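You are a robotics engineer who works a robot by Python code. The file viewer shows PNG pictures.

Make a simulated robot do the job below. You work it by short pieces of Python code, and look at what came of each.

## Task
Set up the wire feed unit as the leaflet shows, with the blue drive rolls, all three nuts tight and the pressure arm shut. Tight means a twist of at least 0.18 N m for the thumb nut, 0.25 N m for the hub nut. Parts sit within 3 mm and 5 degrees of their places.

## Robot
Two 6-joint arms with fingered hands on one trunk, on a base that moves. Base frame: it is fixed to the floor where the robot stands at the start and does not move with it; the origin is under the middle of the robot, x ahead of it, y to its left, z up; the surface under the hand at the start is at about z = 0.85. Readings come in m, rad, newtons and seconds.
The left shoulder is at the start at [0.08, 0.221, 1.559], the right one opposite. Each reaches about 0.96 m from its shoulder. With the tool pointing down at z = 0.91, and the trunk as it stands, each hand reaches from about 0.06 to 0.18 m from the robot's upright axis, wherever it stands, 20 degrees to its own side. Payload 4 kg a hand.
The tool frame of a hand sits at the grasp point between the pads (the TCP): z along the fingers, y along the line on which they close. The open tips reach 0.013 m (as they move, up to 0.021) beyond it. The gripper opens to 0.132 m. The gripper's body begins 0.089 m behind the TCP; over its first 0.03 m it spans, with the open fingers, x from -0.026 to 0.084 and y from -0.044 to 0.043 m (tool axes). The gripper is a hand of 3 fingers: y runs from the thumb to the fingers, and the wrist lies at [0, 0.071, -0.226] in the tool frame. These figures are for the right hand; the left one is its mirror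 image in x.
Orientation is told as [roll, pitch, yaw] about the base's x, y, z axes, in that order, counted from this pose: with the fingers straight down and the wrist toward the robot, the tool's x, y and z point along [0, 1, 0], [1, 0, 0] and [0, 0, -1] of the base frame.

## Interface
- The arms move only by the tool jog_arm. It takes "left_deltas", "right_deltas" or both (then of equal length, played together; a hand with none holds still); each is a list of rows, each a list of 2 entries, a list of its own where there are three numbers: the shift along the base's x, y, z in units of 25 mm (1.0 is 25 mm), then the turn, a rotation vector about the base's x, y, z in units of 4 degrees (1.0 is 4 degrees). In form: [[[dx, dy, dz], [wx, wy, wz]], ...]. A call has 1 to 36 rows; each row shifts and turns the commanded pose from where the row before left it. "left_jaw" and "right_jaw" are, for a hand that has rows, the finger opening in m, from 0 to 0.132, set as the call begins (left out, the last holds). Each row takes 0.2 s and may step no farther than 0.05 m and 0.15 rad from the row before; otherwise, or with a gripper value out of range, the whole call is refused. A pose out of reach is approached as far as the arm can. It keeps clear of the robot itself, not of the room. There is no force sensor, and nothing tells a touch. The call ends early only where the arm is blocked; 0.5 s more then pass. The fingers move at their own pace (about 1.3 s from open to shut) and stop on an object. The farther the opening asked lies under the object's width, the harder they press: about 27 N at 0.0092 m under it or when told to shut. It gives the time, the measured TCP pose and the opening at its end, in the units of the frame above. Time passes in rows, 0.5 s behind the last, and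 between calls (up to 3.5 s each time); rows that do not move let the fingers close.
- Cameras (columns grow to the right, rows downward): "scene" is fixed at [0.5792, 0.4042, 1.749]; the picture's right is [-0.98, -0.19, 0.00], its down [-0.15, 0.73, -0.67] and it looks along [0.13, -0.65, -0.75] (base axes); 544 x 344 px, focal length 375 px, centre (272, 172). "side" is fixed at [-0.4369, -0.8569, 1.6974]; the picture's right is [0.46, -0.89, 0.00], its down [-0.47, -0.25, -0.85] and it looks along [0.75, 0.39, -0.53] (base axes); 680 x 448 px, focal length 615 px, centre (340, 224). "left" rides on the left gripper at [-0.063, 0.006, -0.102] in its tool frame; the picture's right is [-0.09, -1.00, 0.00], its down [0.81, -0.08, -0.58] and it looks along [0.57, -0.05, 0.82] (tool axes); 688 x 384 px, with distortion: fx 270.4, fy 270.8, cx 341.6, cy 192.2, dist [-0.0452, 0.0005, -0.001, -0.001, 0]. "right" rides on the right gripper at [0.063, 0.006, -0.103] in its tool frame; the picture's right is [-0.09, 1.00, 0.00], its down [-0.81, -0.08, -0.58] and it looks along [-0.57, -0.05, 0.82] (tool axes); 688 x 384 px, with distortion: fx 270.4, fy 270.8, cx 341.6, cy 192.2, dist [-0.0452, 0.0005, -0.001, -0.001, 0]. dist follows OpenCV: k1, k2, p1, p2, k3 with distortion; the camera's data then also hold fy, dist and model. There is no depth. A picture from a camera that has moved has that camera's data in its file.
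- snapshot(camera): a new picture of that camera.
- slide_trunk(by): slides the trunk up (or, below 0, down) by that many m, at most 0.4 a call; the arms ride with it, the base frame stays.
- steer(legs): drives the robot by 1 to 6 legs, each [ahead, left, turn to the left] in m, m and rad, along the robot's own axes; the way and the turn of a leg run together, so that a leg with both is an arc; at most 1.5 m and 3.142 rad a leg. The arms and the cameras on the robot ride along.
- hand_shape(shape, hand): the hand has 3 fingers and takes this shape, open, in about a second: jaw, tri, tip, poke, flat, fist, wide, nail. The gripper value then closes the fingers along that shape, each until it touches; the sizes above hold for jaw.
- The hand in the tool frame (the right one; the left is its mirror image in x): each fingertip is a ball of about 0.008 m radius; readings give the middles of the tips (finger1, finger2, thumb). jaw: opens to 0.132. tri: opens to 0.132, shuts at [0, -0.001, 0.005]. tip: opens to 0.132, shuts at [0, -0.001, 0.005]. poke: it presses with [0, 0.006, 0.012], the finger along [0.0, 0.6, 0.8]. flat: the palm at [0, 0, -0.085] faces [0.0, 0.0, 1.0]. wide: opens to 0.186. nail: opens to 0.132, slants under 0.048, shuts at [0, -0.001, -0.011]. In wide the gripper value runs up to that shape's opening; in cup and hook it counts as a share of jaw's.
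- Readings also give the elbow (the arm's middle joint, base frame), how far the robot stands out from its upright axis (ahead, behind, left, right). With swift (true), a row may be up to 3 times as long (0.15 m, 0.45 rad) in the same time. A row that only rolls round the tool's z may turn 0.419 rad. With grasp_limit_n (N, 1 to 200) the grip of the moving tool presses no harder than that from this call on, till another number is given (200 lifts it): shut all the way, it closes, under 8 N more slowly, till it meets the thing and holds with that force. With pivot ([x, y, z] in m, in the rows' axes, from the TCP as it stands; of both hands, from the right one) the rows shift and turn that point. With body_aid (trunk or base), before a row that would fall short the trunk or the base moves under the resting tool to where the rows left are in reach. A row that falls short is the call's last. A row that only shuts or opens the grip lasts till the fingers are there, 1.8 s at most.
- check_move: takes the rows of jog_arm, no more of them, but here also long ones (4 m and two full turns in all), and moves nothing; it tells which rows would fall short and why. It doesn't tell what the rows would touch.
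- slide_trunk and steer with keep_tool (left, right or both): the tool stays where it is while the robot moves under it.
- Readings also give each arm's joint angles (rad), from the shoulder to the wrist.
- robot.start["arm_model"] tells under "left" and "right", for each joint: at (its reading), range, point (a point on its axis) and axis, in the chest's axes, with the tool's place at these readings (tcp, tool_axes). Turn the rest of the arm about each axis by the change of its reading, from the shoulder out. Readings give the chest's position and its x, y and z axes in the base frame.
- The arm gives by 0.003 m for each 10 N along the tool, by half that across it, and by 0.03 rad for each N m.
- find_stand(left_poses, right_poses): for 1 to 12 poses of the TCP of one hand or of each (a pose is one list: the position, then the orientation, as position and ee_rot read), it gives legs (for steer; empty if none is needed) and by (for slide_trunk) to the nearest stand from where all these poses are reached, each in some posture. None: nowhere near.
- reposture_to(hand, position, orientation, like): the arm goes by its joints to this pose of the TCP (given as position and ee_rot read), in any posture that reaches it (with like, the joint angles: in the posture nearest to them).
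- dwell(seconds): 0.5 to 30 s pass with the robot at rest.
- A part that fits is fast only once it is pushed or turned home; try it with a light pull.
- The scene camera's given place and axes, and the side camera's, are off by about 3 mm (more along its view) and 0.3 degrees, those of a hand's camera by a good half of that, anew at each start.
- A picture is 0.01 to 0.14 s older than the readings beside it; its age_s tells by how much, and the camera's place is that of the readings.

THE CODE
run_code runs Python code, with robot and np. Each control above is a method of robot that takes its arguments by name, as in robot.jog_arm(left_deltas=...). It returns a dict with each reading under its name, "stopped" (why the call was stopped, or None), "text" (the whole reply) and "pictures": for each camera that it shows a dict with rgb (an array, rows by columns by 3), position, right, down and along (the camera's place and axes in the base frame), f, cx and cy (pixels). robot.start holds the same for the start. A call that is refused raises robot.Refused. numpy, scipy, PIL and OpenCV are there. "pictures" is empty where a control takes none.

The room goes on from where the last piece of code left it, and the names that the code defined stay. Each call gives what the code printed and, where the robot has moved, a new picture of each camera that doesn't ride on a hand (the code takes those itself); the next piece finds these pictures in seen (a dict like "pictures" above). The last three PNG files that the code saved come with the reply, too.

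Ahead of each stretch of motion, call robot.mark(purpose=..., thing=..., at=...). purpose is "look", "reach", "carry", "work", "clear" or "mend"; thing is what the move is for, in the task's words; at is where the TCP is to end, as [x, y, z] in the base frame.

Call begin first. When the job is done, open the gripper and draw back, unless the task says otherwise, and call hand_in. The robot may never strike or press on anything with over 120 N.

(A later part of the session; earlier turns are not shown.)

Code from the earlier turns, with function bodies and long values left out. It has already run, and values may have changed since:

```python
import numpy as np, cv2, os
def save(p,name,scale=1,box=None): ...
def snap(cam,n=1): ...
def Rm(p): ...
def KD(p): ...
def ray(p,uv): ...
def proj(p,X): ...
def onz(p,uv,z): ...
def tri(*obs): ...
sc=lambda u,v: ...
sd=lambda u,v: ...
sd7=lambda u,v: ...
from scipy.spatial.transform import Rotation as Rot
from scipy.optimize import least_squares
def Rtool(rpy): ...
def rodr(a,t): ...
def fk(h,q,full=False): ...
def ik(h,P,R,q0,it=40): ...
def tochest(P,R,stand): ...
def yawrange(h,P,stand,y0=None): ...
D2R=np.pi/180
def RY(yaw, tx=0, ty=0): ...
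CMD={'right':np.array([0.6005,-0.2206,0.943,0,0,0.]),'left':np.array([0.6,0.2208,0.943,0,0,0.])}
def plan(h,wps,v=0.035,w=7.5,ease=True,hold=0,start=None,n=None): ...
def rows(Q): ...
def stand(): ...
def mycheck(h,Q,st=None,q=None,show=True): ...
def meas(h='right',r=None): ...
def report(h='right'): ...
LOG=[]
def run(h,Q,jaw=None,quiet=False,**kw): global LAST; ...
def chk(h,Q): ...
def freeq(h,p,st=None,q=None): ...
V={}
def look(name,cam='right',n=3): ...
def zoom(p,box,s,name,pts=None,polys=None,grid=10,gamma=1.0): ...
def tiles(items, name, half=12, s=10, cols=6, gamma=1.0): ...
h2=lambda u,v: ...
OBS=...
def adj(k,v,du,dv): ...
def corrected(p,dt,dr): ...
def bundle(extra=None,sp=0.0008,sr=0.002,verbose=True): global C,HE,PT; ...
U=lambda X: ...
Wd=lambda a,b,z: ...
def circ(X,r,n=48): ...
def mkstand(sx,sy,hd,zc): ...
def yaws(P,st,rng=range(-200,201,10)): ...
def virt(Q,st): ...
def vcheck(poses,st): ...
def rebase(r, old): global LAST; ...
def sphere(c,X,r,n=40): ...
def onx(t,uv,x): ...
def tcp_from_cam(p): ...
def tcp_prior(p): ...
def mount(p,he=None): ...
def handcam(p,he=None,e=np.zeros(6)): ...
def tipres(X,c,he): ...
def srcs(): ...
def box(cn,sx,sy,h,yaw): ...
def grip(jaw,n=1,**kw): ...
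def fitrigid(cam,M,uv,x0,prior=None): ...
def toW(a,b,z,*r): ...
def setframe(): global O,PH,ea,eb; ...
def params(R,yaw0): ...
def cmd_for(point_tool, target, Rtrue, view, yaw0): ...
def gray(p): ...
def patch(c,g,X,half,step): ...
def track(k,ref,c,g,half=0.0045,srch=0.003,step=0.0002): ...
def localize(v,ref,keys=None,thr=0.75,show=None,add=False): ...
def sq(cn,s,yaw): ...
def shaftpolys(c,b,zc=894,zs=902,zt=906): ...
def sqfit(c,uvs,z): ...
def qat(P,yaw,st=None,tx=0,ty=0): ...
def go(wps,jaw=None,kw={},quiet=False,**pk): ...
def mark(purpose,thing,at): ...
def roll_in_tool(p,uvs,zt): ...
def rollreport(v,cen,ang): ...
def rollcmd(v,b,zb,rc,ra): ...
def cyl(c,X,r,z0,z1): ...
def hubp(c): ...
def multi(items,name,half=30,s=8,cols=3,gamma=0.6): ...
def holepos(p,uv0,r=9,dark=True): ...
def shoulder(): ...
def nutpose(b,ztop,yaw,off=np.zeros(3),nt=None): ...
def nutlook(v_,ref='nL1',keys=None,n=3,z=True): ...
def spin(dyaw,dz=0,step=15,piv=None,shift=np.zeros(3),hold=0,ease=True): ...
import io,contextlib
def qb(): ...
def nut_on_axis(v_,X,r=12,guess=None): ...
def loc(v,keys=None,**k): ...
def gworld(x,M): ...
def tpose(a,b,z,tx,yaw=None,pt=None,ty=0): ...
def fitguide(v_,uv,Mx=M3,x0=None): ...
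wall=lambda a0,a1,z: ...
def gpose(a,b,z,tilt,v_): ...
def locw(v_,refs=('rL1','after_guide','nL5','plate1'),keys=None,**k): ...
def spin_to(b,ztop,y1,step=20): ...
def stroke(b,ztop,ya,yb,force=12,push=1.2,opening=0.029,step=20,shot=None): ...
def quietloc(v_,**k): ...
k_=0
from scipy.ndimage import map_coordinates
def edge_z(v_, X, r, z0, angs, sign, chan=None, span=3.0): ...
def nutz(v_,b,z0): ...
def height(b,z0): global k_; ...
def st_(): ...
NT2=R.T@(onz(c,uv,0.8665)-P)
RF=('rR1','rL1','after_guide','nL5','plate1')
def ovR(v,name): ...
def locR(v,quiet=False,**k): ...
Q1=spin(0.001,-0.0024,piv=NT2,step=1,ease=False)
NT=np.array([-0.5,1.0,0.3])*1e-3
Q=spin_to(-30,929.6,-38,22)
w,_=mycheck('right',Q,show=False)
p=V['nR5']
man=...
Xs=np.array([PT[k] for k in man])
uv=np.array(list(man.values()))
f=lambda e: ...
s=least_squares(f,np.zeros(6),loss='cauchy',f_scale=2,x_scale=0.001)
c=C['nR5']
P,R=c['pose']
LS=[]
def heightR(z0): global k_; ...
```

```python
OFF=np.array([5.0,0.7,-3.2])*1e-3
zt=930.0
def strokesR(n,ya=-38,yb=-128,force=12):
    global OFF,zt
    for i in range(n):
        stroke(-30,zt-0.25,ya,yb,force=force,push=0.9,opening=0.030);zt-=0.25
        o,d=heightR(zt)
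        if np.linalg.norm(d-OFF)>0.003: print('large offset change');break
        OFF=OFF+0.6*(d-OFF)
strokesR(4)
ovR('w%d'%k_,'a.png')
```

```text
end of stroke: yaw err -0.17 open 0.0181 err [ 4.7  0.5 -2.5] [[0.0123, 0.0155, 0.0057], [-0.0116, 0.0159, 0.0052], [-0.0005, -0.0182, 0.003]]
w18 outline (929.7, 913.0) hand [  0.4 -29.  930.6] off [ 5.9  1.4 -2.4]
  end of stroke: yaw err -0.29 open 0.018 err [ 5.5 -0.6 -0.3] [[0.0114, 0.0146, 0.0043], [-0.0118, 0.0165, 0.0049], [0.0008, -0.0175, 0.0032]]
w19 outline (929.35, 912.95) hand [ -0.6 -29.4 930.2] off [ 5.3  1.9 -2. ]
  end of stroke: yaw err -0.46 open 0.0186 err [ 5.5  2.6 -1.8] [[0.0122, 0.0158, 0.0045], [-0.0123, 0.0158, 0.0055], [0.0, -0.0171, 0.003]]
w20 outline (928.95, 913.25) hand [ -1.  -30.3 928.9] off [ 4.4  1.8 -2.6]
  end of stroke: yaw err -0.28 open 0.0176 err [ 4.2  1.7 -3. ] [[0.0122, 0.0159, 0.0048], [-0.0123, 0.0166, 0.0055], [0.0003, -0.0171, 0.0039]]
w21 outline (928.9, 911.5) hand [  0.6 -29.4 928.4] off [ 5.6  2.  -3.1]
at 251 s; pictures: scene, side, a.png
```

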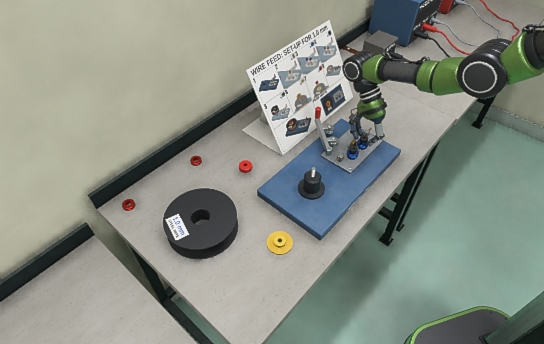

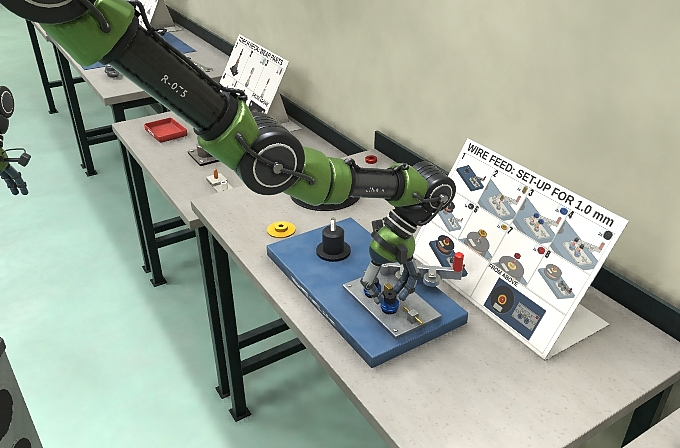

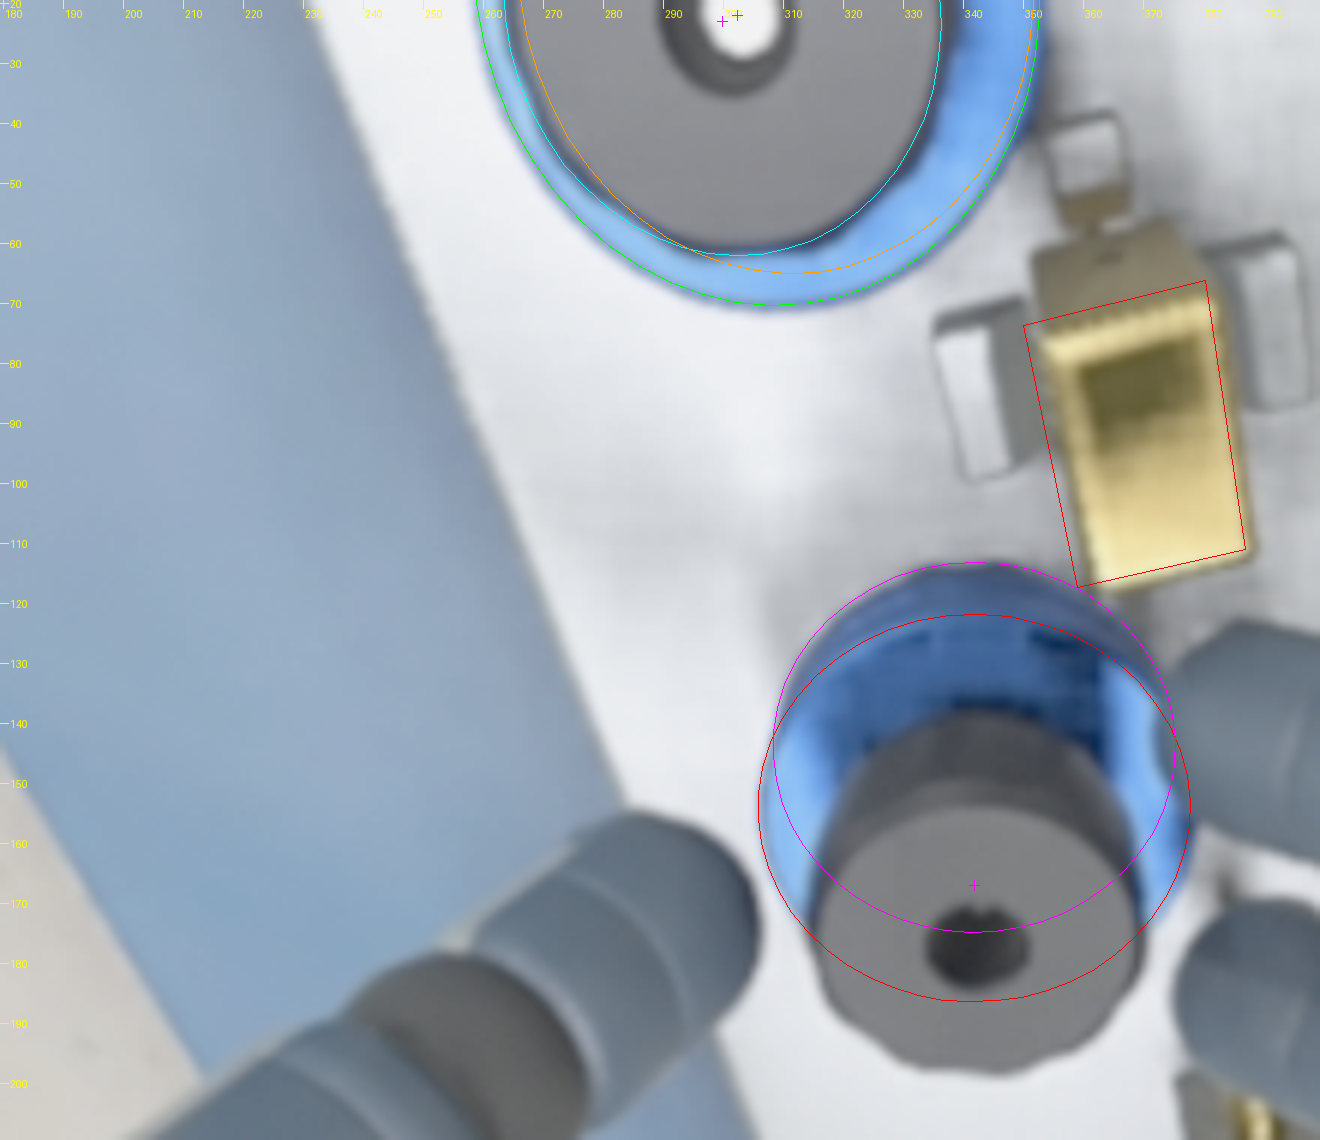

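```python
def strokesR(n,ya=-39,yb=-126,force=12):
    global OFF,zt
    for i in range(n):
        stroke(-30,zt-0.24,ya,yb,force=force,push=0.7,opening=0.030);zt-=0.24
        cm,l=LOG[-2];tips=np.array(l['right_fingertips']);ye=Rot.from_matrix(Rtool(l['right_ee_rot'])@RY(*cm[3:]).T).as_rotvec()[2]/D2R
        o,d=heightR(zt)
        if np.linalg.norm(d-OFF)>0.003: print('large offset change');break
        OFF=OFF+0.6*(d-OFF)
        if abs(tips[0,1]-tips[1,1])>0.0045 or ye>0.2: print('stall?');break
strokesR(7)
ovR('w%d'%k_,'a.png');print(zt)
```

```text
end of stroke: yaw err -0.16 open 0.0168 err [ 6.6  3.1 -2.3] [[0.0121, 0.0152, 0.0048], [-0.0124, 0.0163, 0.0055], [-0.0005, -0.0187, 0.0032]]
w22 outline (928.71, 911.96) hand [ -0.9 -29.4 928.6] off [ 4.8  2.8 -2.9]
  end of stroke: yaw err -0.45 open 0.0158 err [ 5.5  4.2 -1.3] [[0.0113, 0.0165, 0.0043], [-0.0121, 0.0163, 0.0071], [0.0002, -0.017, 0.004]]
w23 outline (928.27, 912.37) hand [ -0.6 -30.  929.1] off [ 4.4  2.8 -2.3]
  end of stroke: yaw err -0.22 open 0.018 err [ 4.6  4.  -2.1] [[0.0125, 0.0171, 0.0056], [-0.0121, 0.017, 0.0039], [0.0, -0.0173, 0.0042]]
w24 outline (928.08, 912.33) hand [ -0.1 -30.3 928.7] off [ 4.5  2.5 -2.1]
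  end of stroke: yaw err -0.51 open 0.0169 err [ 4.6  1.3 -2.5] [[0.0123, 0.0146, 0.0054], [-0.0121, 0.0154, 0.0062], [-0.0001, -0.0175, 0.0044]]
w25 outline (927.94, 912.09) hand [  0.4 -28.9 928. ] off [ 5.5  3.3 -2.3]
  end of stroke: yaw err -0.05 open 0.0179 err [ 7.1  2.8 -2.3] [[0.0122, 0.0142, 0.0051], [-0.0117, 0.0171, 0.0049], [-0.0004, -0.0167, 0.004]]
w26 outline (927.8, 911.7) hand [ -0.4 -30.2 928.1] off [ 4.7  3.  -2.1]
  end of stroke: yaw err -0.16 open 0.0188 err [ 4.7  4.4 -1. ] [[0.0118, 0.0158, 0.0047], [-0.0122, 0.0168, 0.0038], [0.0002, -0.0172, 0.0037]]
w27 outline (927.61, 911.46) hand [  0.3 -30.3 927.3] off [ 5.   2.5 -2.5]
  end of stroke: yaw err 0.01 open 0.0178 err [ 4.8  1.2 -1.5] [[0.012, 0.0146, 0.0049], [-0.0118, 0.0163, 0.0059], [0.0002, -0.0175, 0.0045]]
w28 outline (927.27, 910.97) hand [  0.2 -30.2 927.2] off [ 5.   2.5 -2.5]
927.3199999999999
at 287 s; pictures: scene, side, a.png
```

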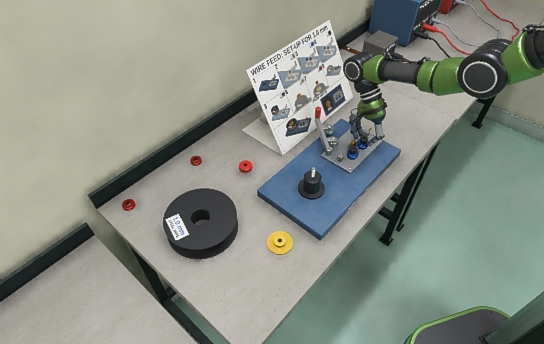

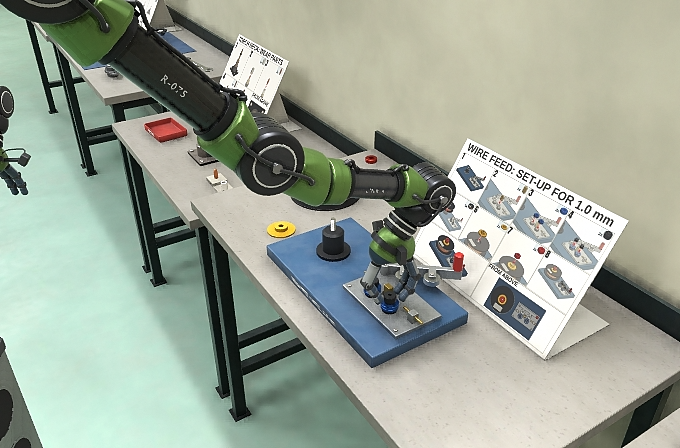

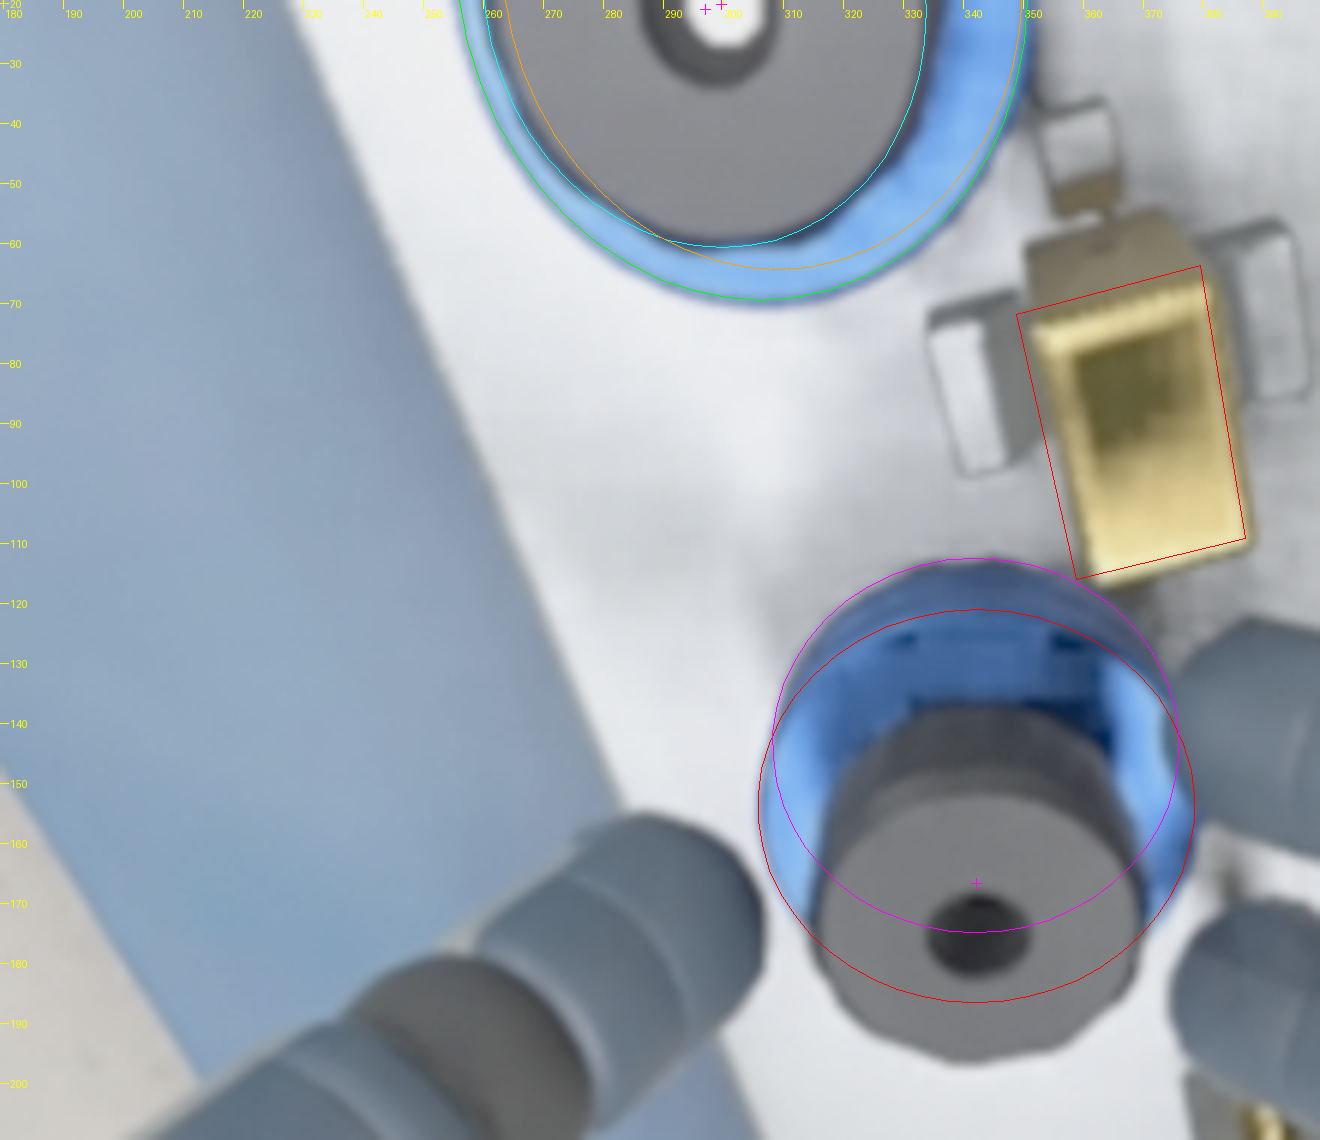

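```python
strokesR(7,ya=-40,yb=-123)
ovR('w%d'%k_,'a.png');print(zt)
```

```text
end of stroke: yaw err -0.19 open 0.0184 err [ 4.6  2.8 -2.6] [[0.011, 0.015, 0.0053], [-0.012, 0.0162, 0.0053], [0.0002, -0.0175, 0.003]]
w29 outline (926.93, 910.33) hand [  0.2 -29.7 927.3] off [ 5.3  2.7 -2.2]
  end of stroke: yaw err -0.42 open 0.0175 err [ 5.4  3.3 -2. ] [[0.0119, 0.0151, 0.0056], [-0.012, 0.016, 0.0049], [-0.0002, -0.0186, 0.0048]]
w30 outline (926.89, 910.79) hand [ -0.1 -30.4 926.5] off [ 4.9  2.4 -2.7]
  end of stroke: yaw err -0.42 open 0.0171 err [ 4.9  2.1 -2.5] [[0.0119, 0.0163, 0.0058], [-0.0117, 0.0159, 0.0052], [-0.0001, -0.0182, 0.004]]
w31 outline (926.65, 910.25) hand [ -0.6 -29.9 926.5] off [ 4.6  2.8 -2.7]
  end of stroke: yaw err 0.16 open 0.0185 err [ 5.5  3.2 -1.7] [[0.0127, 0.0149, 0.0052], [-0.0123, 0.0169, 0.0051], [0.0007, -0.0174, 0.0035]]
w32 outline (926.36, 910.06) hand [  0.3 -29.5 926.8] off [ 5.3  3.  -2.2]
  end of stroke: yaw err -0.19 open 0.0189 err [ 5.8  2.8 -1.1] [[0.0119, 0.0142, 0.005], [-0.0121, 0.0161, 0.0041], [0.0003, -0.0176, 0.0024]]
w33 outline (926.07, 910.52) hand [ -0.8 -30.6 926.6] off [ 4.1  2.7 -1.9]
  end of stroke: yaw err -0.13 open 0.0186 err [ 5.2  3.2 -1.3] [[0.0117, 0.014, 0.0056], [-0.0125, 0.017, 0.0051], [0.0004, -0.0173, 0.0038]]
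w34 outline (925.98, 910.08) hand [ -0.2 -29.4 926.7] off [ 4.6  3.4 -1.2]
  end of stroke: yaw err 0.33 open 0.0183 err [9.3 1.9 0.3] [[0.0118, 0.0099, 0.0027], [-0.0121, 0.0193, 0.0052], [0.0007, -0.017, 0.0029]]
w35 outline (926.04, 909.99) hand [  0. -30. 926.] off [ 4.6  3.2 -1.2]
stall?
925.6399999999999
at 322 s; pictures: scene, side, a.png
```

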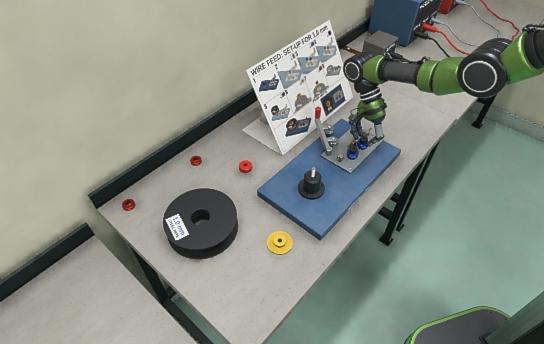

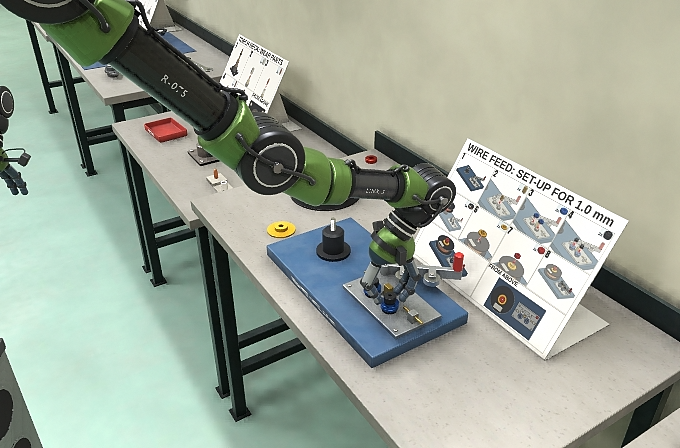

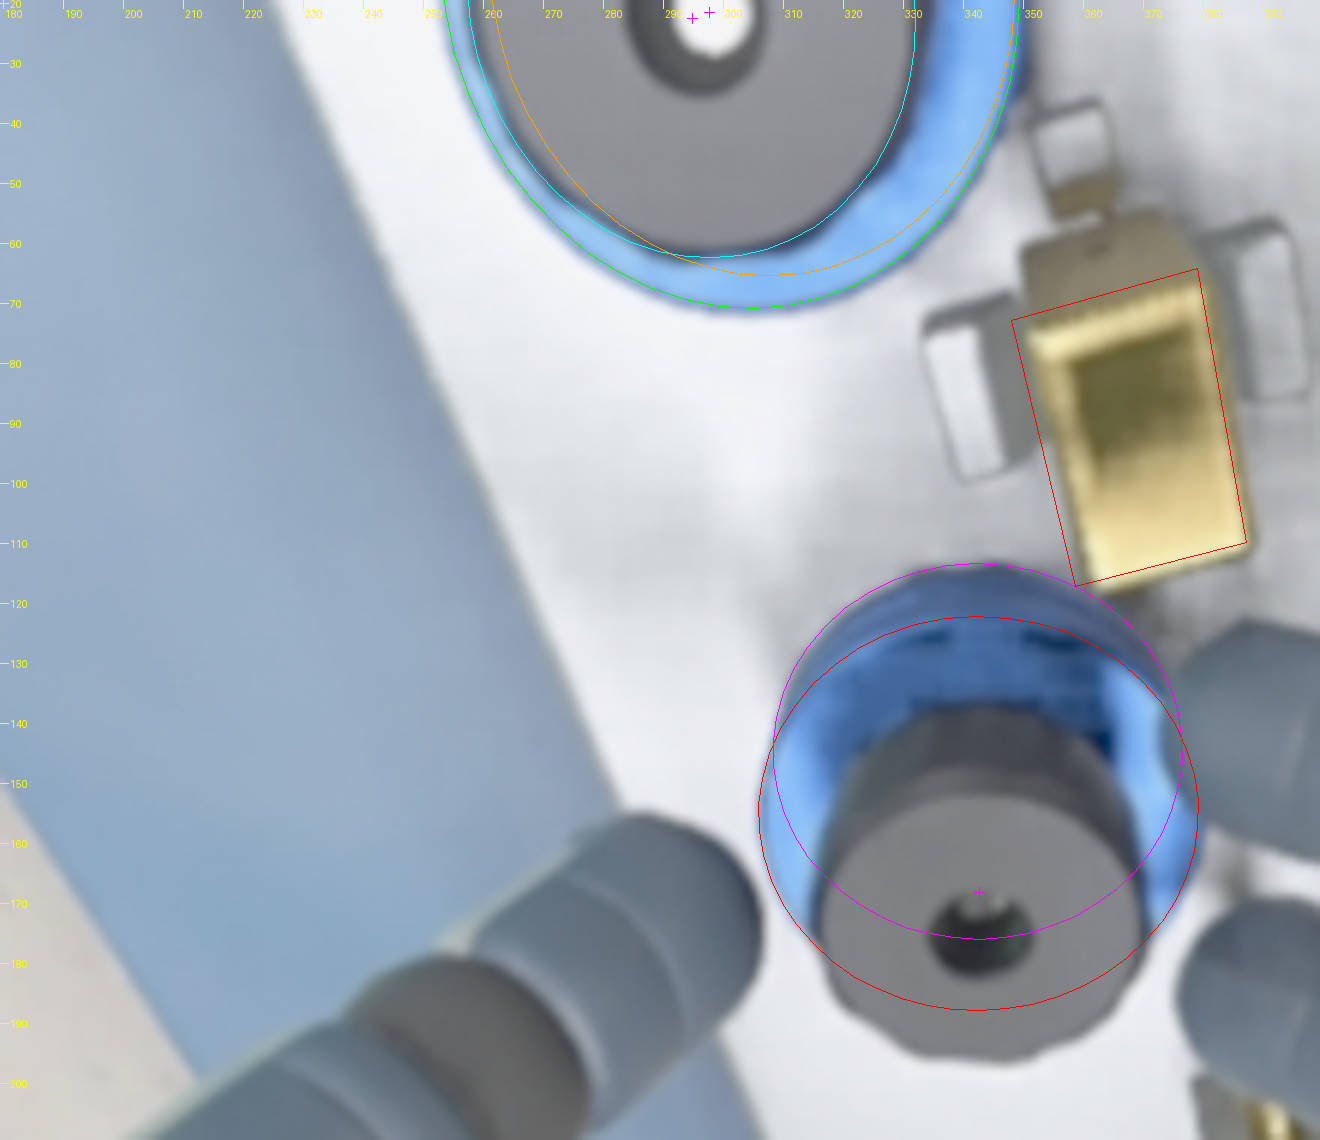

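```python
mark('work','second thumb nut',Wd(0,-30,926))
grip(0.0,grasp_limit_n=200,quiet=True);st_();look('g0',n=4)
run('right',spin_to(-30,925.3,-75,10),quiet=True);st_();look('g1',n=4)
run('right',spin_to(-30,925.3,-95,10),quiet=True);st_();look('g2',n=4)
for v,nm in (('g0','a.png'),('g1','b.png'),('g2','c.png')): zoom(V[v],(280,110,410,220),7,nm,gamma=0.6)
```

```text
yaw -40.0 rot err [-0.08 -0.07  0.01] open 0.0182 err [ 5.2  3.7 -1.7] [[0.0128, 0.0154, 0.0051], [-0.0116, 0.0159, 0.0051], [0.0001, -0.0173, 0.0034]] [1.098, 0.604, 0.0, 0.648, 0.063, -1.946, 0.093] None
yaw -75.0 rot err [0.19 0.01 0.4 ] open 0.0182 err [ 7.3  4.6 -1.3] [[0.0118, 0.0117, 0.0028], [-0.0122, 0.0167, 0.0043], [0.0001, -0.0173, 0.0034]] [1.168, 0.536, 0.0, 0.766, 0.41, -1.874, 0.63] None
yaw -95.0 rot err [-0.22 -0.02  0.46] open 0.0176 err [ 9.7  3.7 -1.8] [[0.0128, 0.0082, 0.0035], [-0.0115, 0.0179, 0.0047], [-0.0004, -0.0161, 0.0026]] [1.197, 0.463, 0.0, 0.888, 0.562, -1.768, 0.934] None
at 327 s; pictures: scene, side, a.png, b.png, c.png
```

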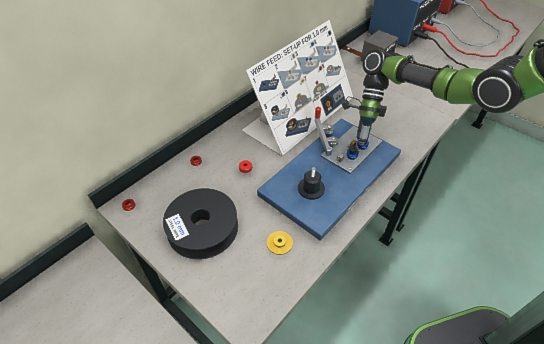

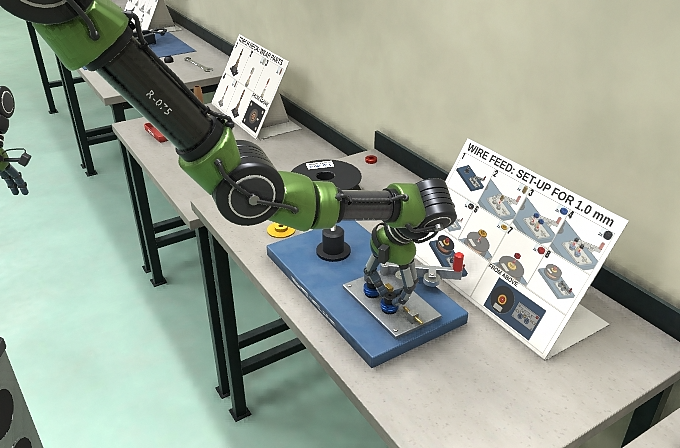

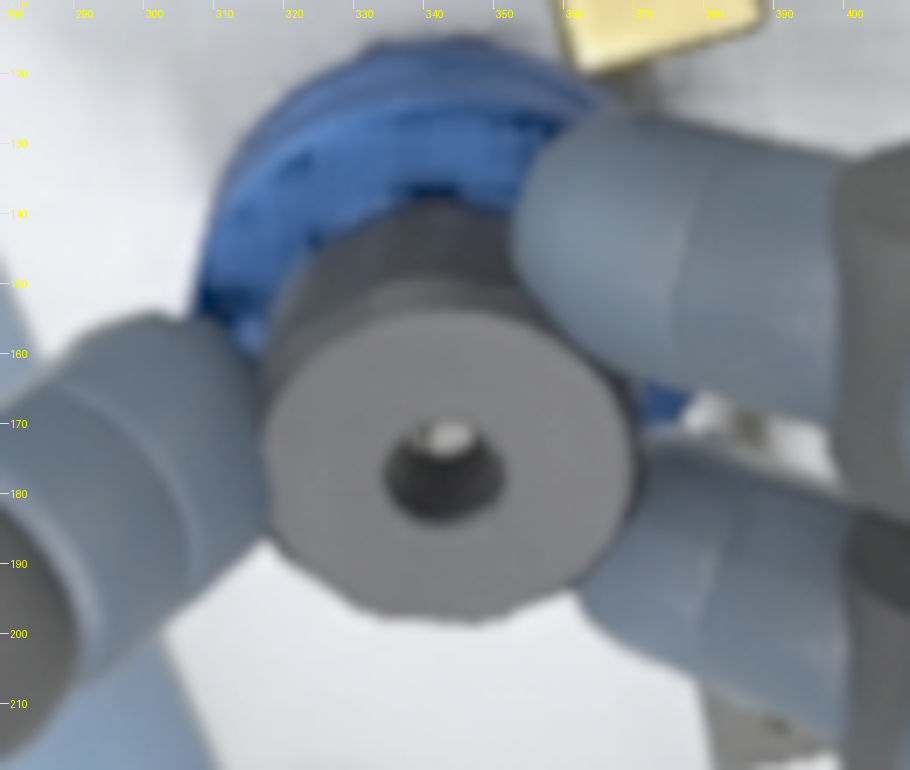

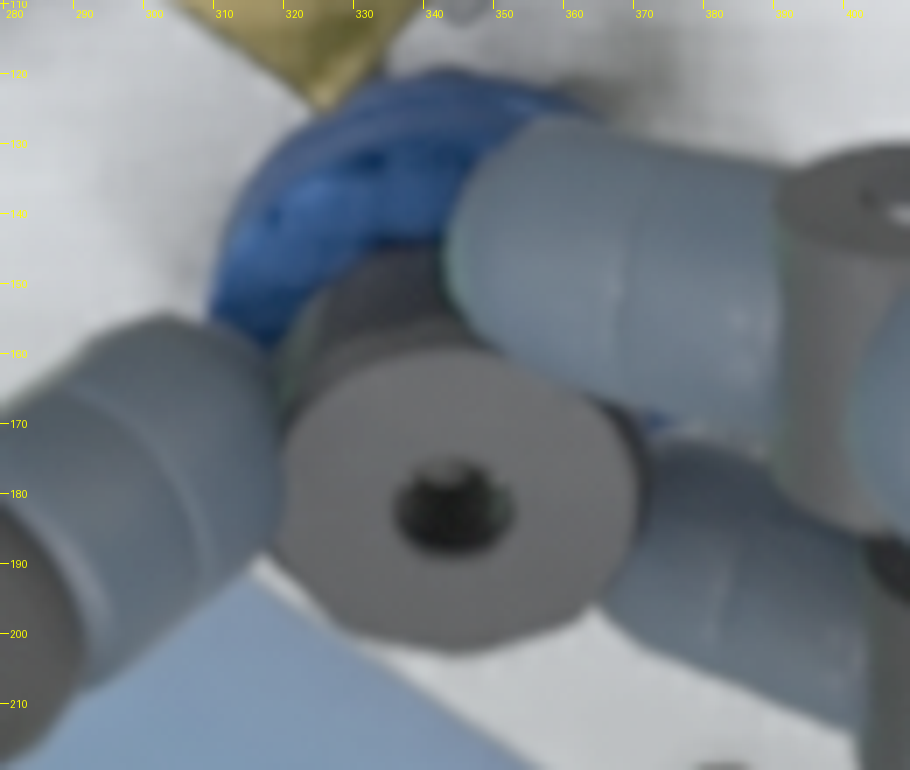

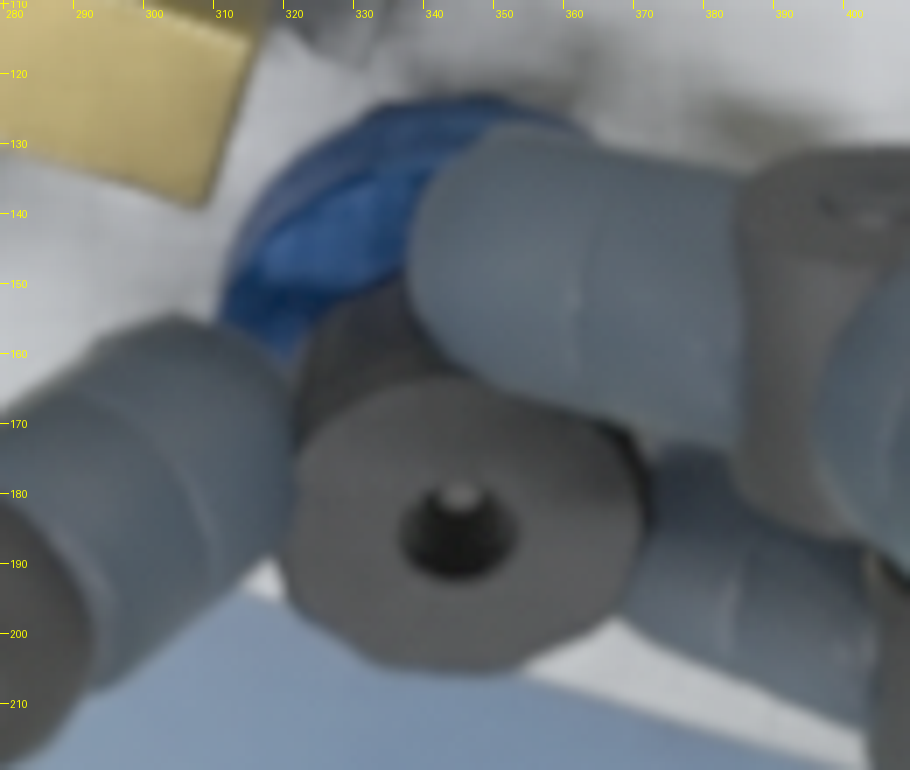

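```python
def phase(v,X,ztop,angs=np.arange(140,221,1.0),r0=0.0122):
    # radial edge position along the far side of the nut's rim, against the world angle
    c=C[v];g=gray(V[v]);d=c['position']-X;a0=np.arctan2(d[1],d[0]);t=a0+np.radians(angs);rs=np.arange(-0.002,0.002,0.00004)+r0;out=[]
    for tt in t:
        uv=proj(c,np.c_[X[0]+rs*np.cos(tt),X[1]+rs*np.sin(tt),0*rs+ztop/1e3]);val=map_coordinates(g,[uv[:,1],uv[:,0]],order=3)
        dv=np.gradient(val);dv=np.clip(dv,0,None)**3;out.append((dv*rs).sum()/dv.sum())
    out=np.array(out)*1e3;A=np.c_[np.ones_like(t),np.cos(t),np.sin(t),np.cos(12*t),np.sin(12*t)];co=np.linalg.lstsq(A,out,rcond=None)[0]
    return round(np.degrees(np.arctan2(co[4],co[3]))/12%30,1),round(np.hypot(co[3],co[4]),3)
for v in ['w%d'%i for i in range(26,36)]+['g0','g1','g2']:
    if v[0]=='g':
        with contextlib.redirect_stdout(io.StringIO()):
            localize(v,'nR5',LS) if v=='g0' else locR(v)
    P,R=C[v]['pose'];cm=V[v]['cmd']
    print(v,phase(v,Wd(0,-30,0),925.0,np.arange(148,213,1.0)),(Rot.from_matrix(R@RY(*cm[3:]).T).as_rotvec()/D2R).round(2),((P-cm[:3])*1e3).round(1))
for v in ['w%d'%i for i in range(10,18)]+['f0','f1','f2','f3']:
    print(v,phase(v,Wd(0,30,0),925.3,np.arange(148,213,1.0)))
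```

```text
w26 (np.float64(28.7), np.float64(0.118)) [-0.06 -0.07 -0.14] [ 4.7  3.  -2.1]
w27 (np.float64(17.0), np.float64(0.195)) [-0.01  0.09 -0.6 ] [ 5.   2.5 -2.5]
w28 (np.float64(11.0), np.float64(0.202)) [ 0.06 -0.18 -0.29] [ 5.   2.5 -2.5]
w29 (np.float64(1.0), np.float64(0.192)) [-0.13 -0.27 -0.27] [ 5.3  2.7 -2.2]
w30 (np.float64(22.1), np.float64(0.179)) [ 0.07 -0.15 -0.3 ] [ 4.9  2.4 -2.7]
w31 (np.float64(14.8), np.float64(0.166)) [-0.02 -0.11 -0.23] [ 4.6  2.8 -2.7]
w32 (np.float64(8.3), np.float64(0.135)) [ 0.04 -0.15 -0.05] [ 5.3  3.  -2.2]
w33 (np.float64(5.5), np.float64(0.218)) [-0.13  0.1  -0.2 ] [ 4.1  2.7 -1.9]
w34 (np.float64(6.7), np.float64(0.203)) [ 0.06  0.07 -0.23] [ 4.6  3.4 -1.2]
w35 (np.float64(24.8), np.float64(0.214)) [-0.12 -0.08 -0.01] [ 4.6  3.2 -1.2]
g0 (np.float64(25.2), np.float64(0.196)) [-0.15 -0.01  0.03] [ 4.9  3.4 -2.1]
g1 (np.float64(12.4), np.float64(0.129)) [0.15 0.04 0.49] [ 7.   4.2 -2. ]
g2 (np.float64(28.5), np.float64(0.13)) [-0.31 -0.06  0.57] [ 9.2  3.6 -1.9]
w10 (np.float64(21.6), np.float64(0.19))
w11 (np.float64(0.7), np.float64(0.146))
w12 (np.float64(16.3), np.float64(0.11))
w13 (np.float64(4.4), np.float64(0.167))
w14 (np.float64(9.7), np.float64(0.125))
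w15 (np.float64(28.7), np.float64(0.165))
w16 (np.float64(27.8), np.float64(0.15))
w17 (np.float64(27.7), np.float64(0.157))
f0 (np.float64(28.0), np.float64(0.157))
f1 (np.float64(7.7), np.float64(0.145))
f2 (np.float64(29.7), np.float64(0.288))
code112:6: RuntimeWarning: invalid value encountered in scalar divide
  dv=np.gradient(val);dv=np.clip(dv,0,None)**3;out.append((dv*rs).sum()/dv.sum())
f3 (np.float64(nan), np.float64(nan))
at 327 s; pictures: none, as the robot has not moved
```

```python
SP=PT['spool'];print(SP)
for v in V:
    p=V[v]
    if 'cmd' in p:
        c=C.get(v) or handcam(p)
        Xc=(SP-c['position'])@Rm(c).T
        uv=proj(c,SP)
        if Xc[2]>0.05 and 0<uv[0]<688 and 0<uv[1]<384 and Xc[2]<0.5: print(v,uv.round(0),Xc[2].round(2),end=' | ')
sc=snap('scene',6);sd=snap('side',6)
zoom(sc,(150,170,320,280),7,'a.png',gamma=0.7)
zoom(sd,(250,140,400,270),7,'b.png',gamma=0.7)
```

```text
[ 0.8818 -0.1296  0.9039]
plate1 [664. 295.] 0.34 | standA [373. 207.] 0.26 | guide0 [680.   4.] 0.24 | rolls [684. 327.] 0.33 | leaf1 [522. 175.] 0.34 | f1 [577. 151.] 0.1 | nR4 [ 82. 158.] 0.11 |
at 327 s; pictures: a.png, b.png
```

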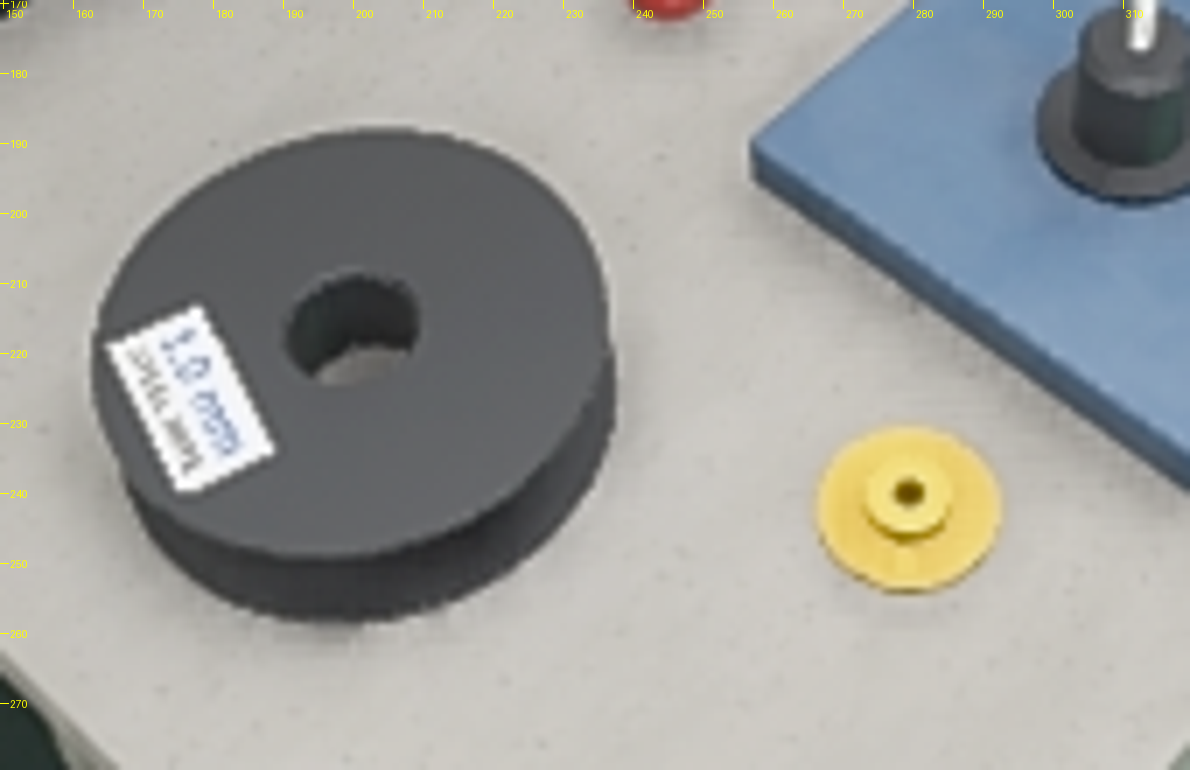

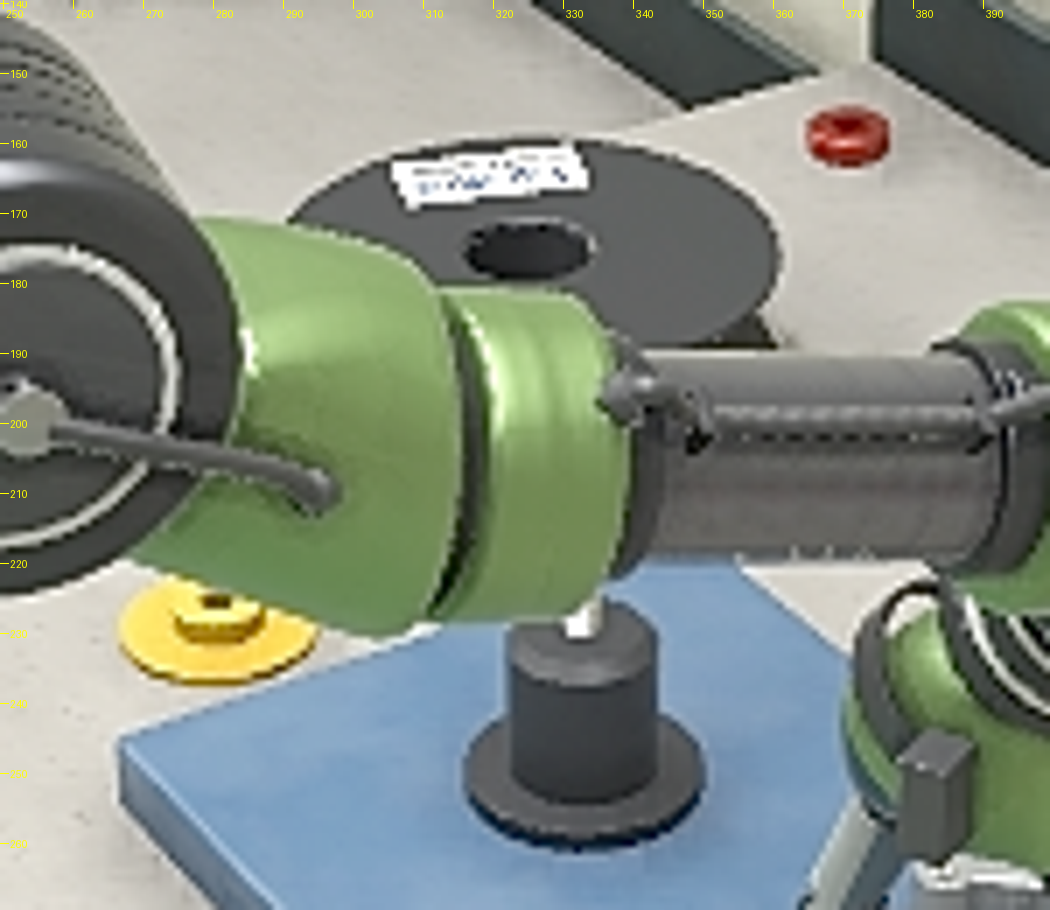

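```python
def ovS(v,name,box=None,s=3,ctr=None):
    c=C.get(v) or handcam(V[v]);ctr=SP if ctr is None else ctr
    polys=[proj(c,circ([ctr[0],ctr[1],z],r)) for z,r in ((0.904,0.1),(0.850,0.1),(0.904,0.0255),(0.854,0.08),(0.854,0.07))]
    zoom(V[v],box or (0,0,688,384),s,name,polys=polys,gamma=0.6,grid=20)
ovS('standA','a.png',(230,120,530,320),4)
ovS('leaf1','b.png',(400,80,688,300),4)
save(V['side'],'c.png',6,(250,140,400,270))
```

```text
at 327 s; pictures: a.png, b.png, c.png
```

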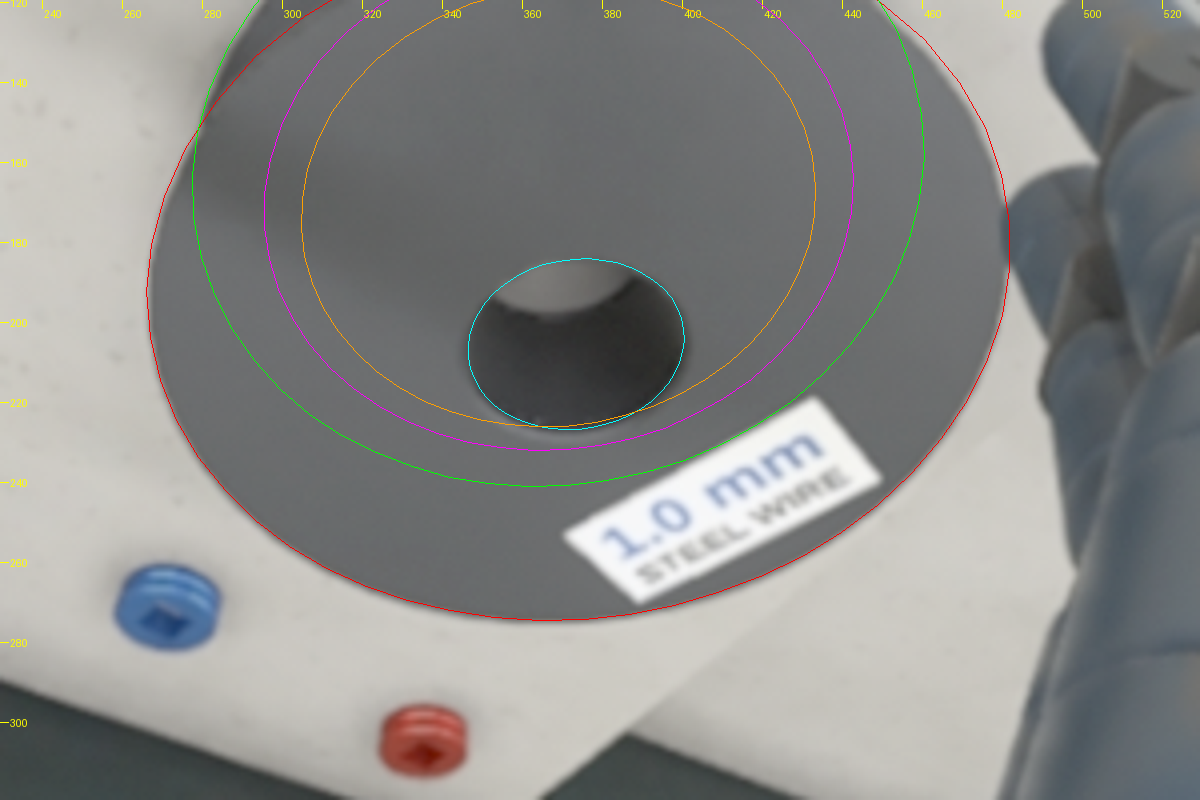

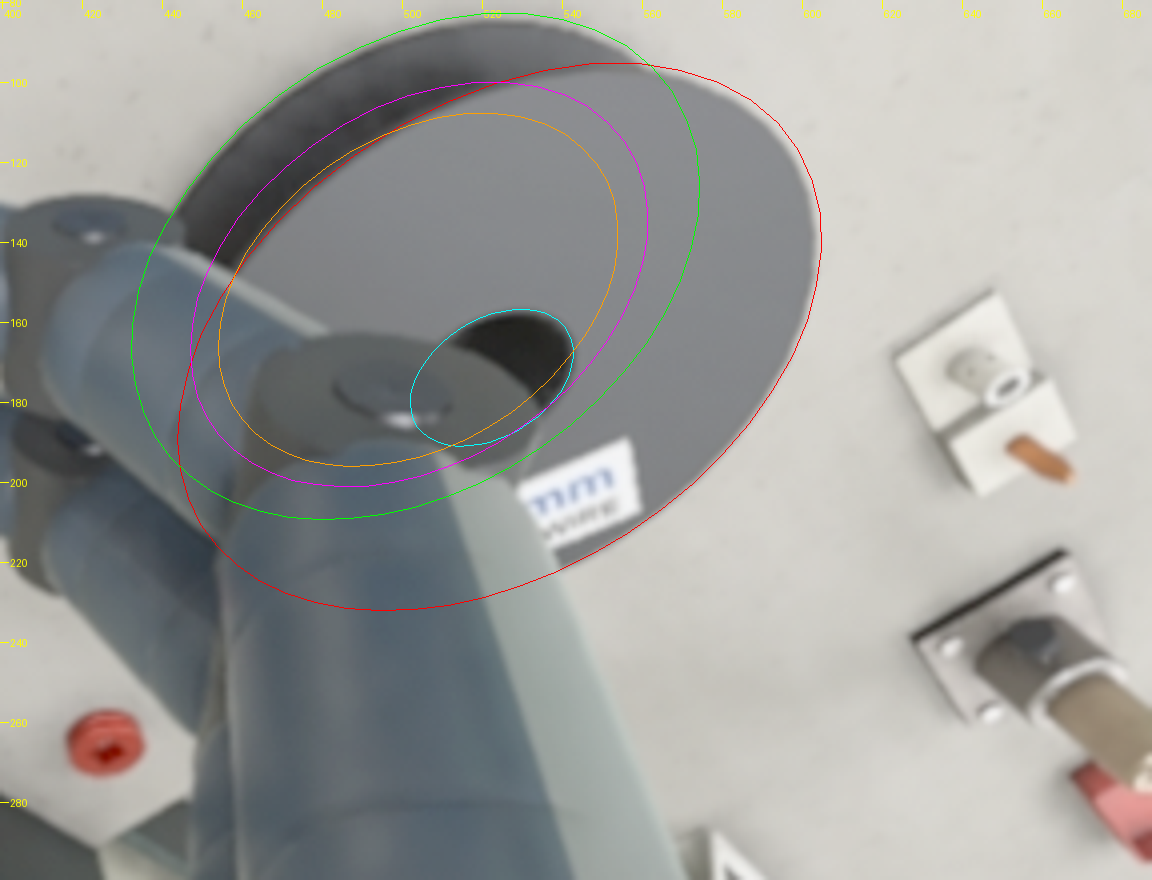

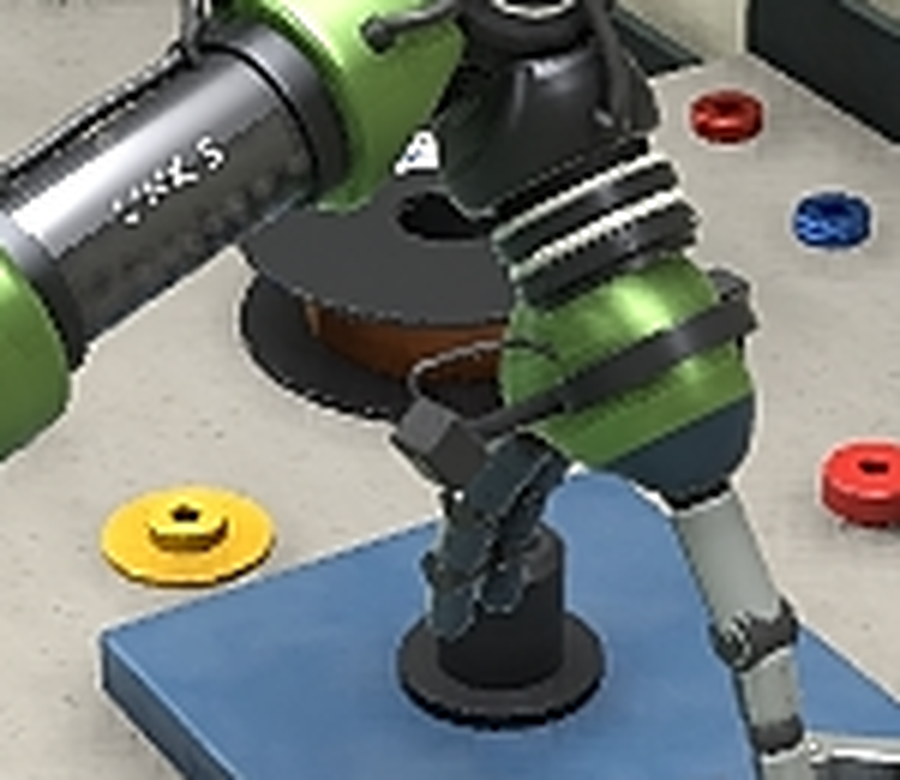

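```python
for v in V:
    if 'tips' in V[v] and v[0] not in 'wm': print(v,round(V[v]['tips'][0,1]-V[v]['tips'][2,1]-0.016,3),end=' | ')
save(V['standA'],'a.png',2);save(V['b2a'],'b.png',2);save(V['leaf2'],'c.png',2)
```

```text
plate1 0.133 | standA 0.133 | guide0 0.05 | guide1 0.05 | guide2 0.037 | guide3 0.016 | guide4 0.014 | guide5 0.014 | pock1 0.012 | pock2 0.012 | pock3 0.012 | pock4 0.012 | after_guide 0.025 | b2a 0.059 | b2b 0.053 | b2c 0.03 | rL1 0.03 | rL2 0.03 | rL3 0.028 | rL4 0.038 | rL5 0.041 | b1a 0.056 | b1b 0.052 | b1c 0.031 | rR1 0.03 | rR2 0.03 | rR3 0.03 | rolls 0.041 | n1a 0.043 | n1b 0.037 | n1c 0.017 | leaf1 0.017 | leaf2 0.017 | nL1 0.017 | nL2 0.017 | nL3 0.017 | nL4 0.017 | nL5 0.016 | nL6 0.016 | f0 0.017 | f1 0.015 | f2 0.015 | f3 0.015 | n2a 0.039 | n2b 0.039 | n2c 0.018 | n2d 0.018 | nR1 0.018 | nR2 0.018 | nR3 0.016 | nR4 0.016 | nR5 0.029 | g0 0.017 | g1 0.013 | g2 0.008 |
at 327 s; pictures: a.png, b.png, c.png
```

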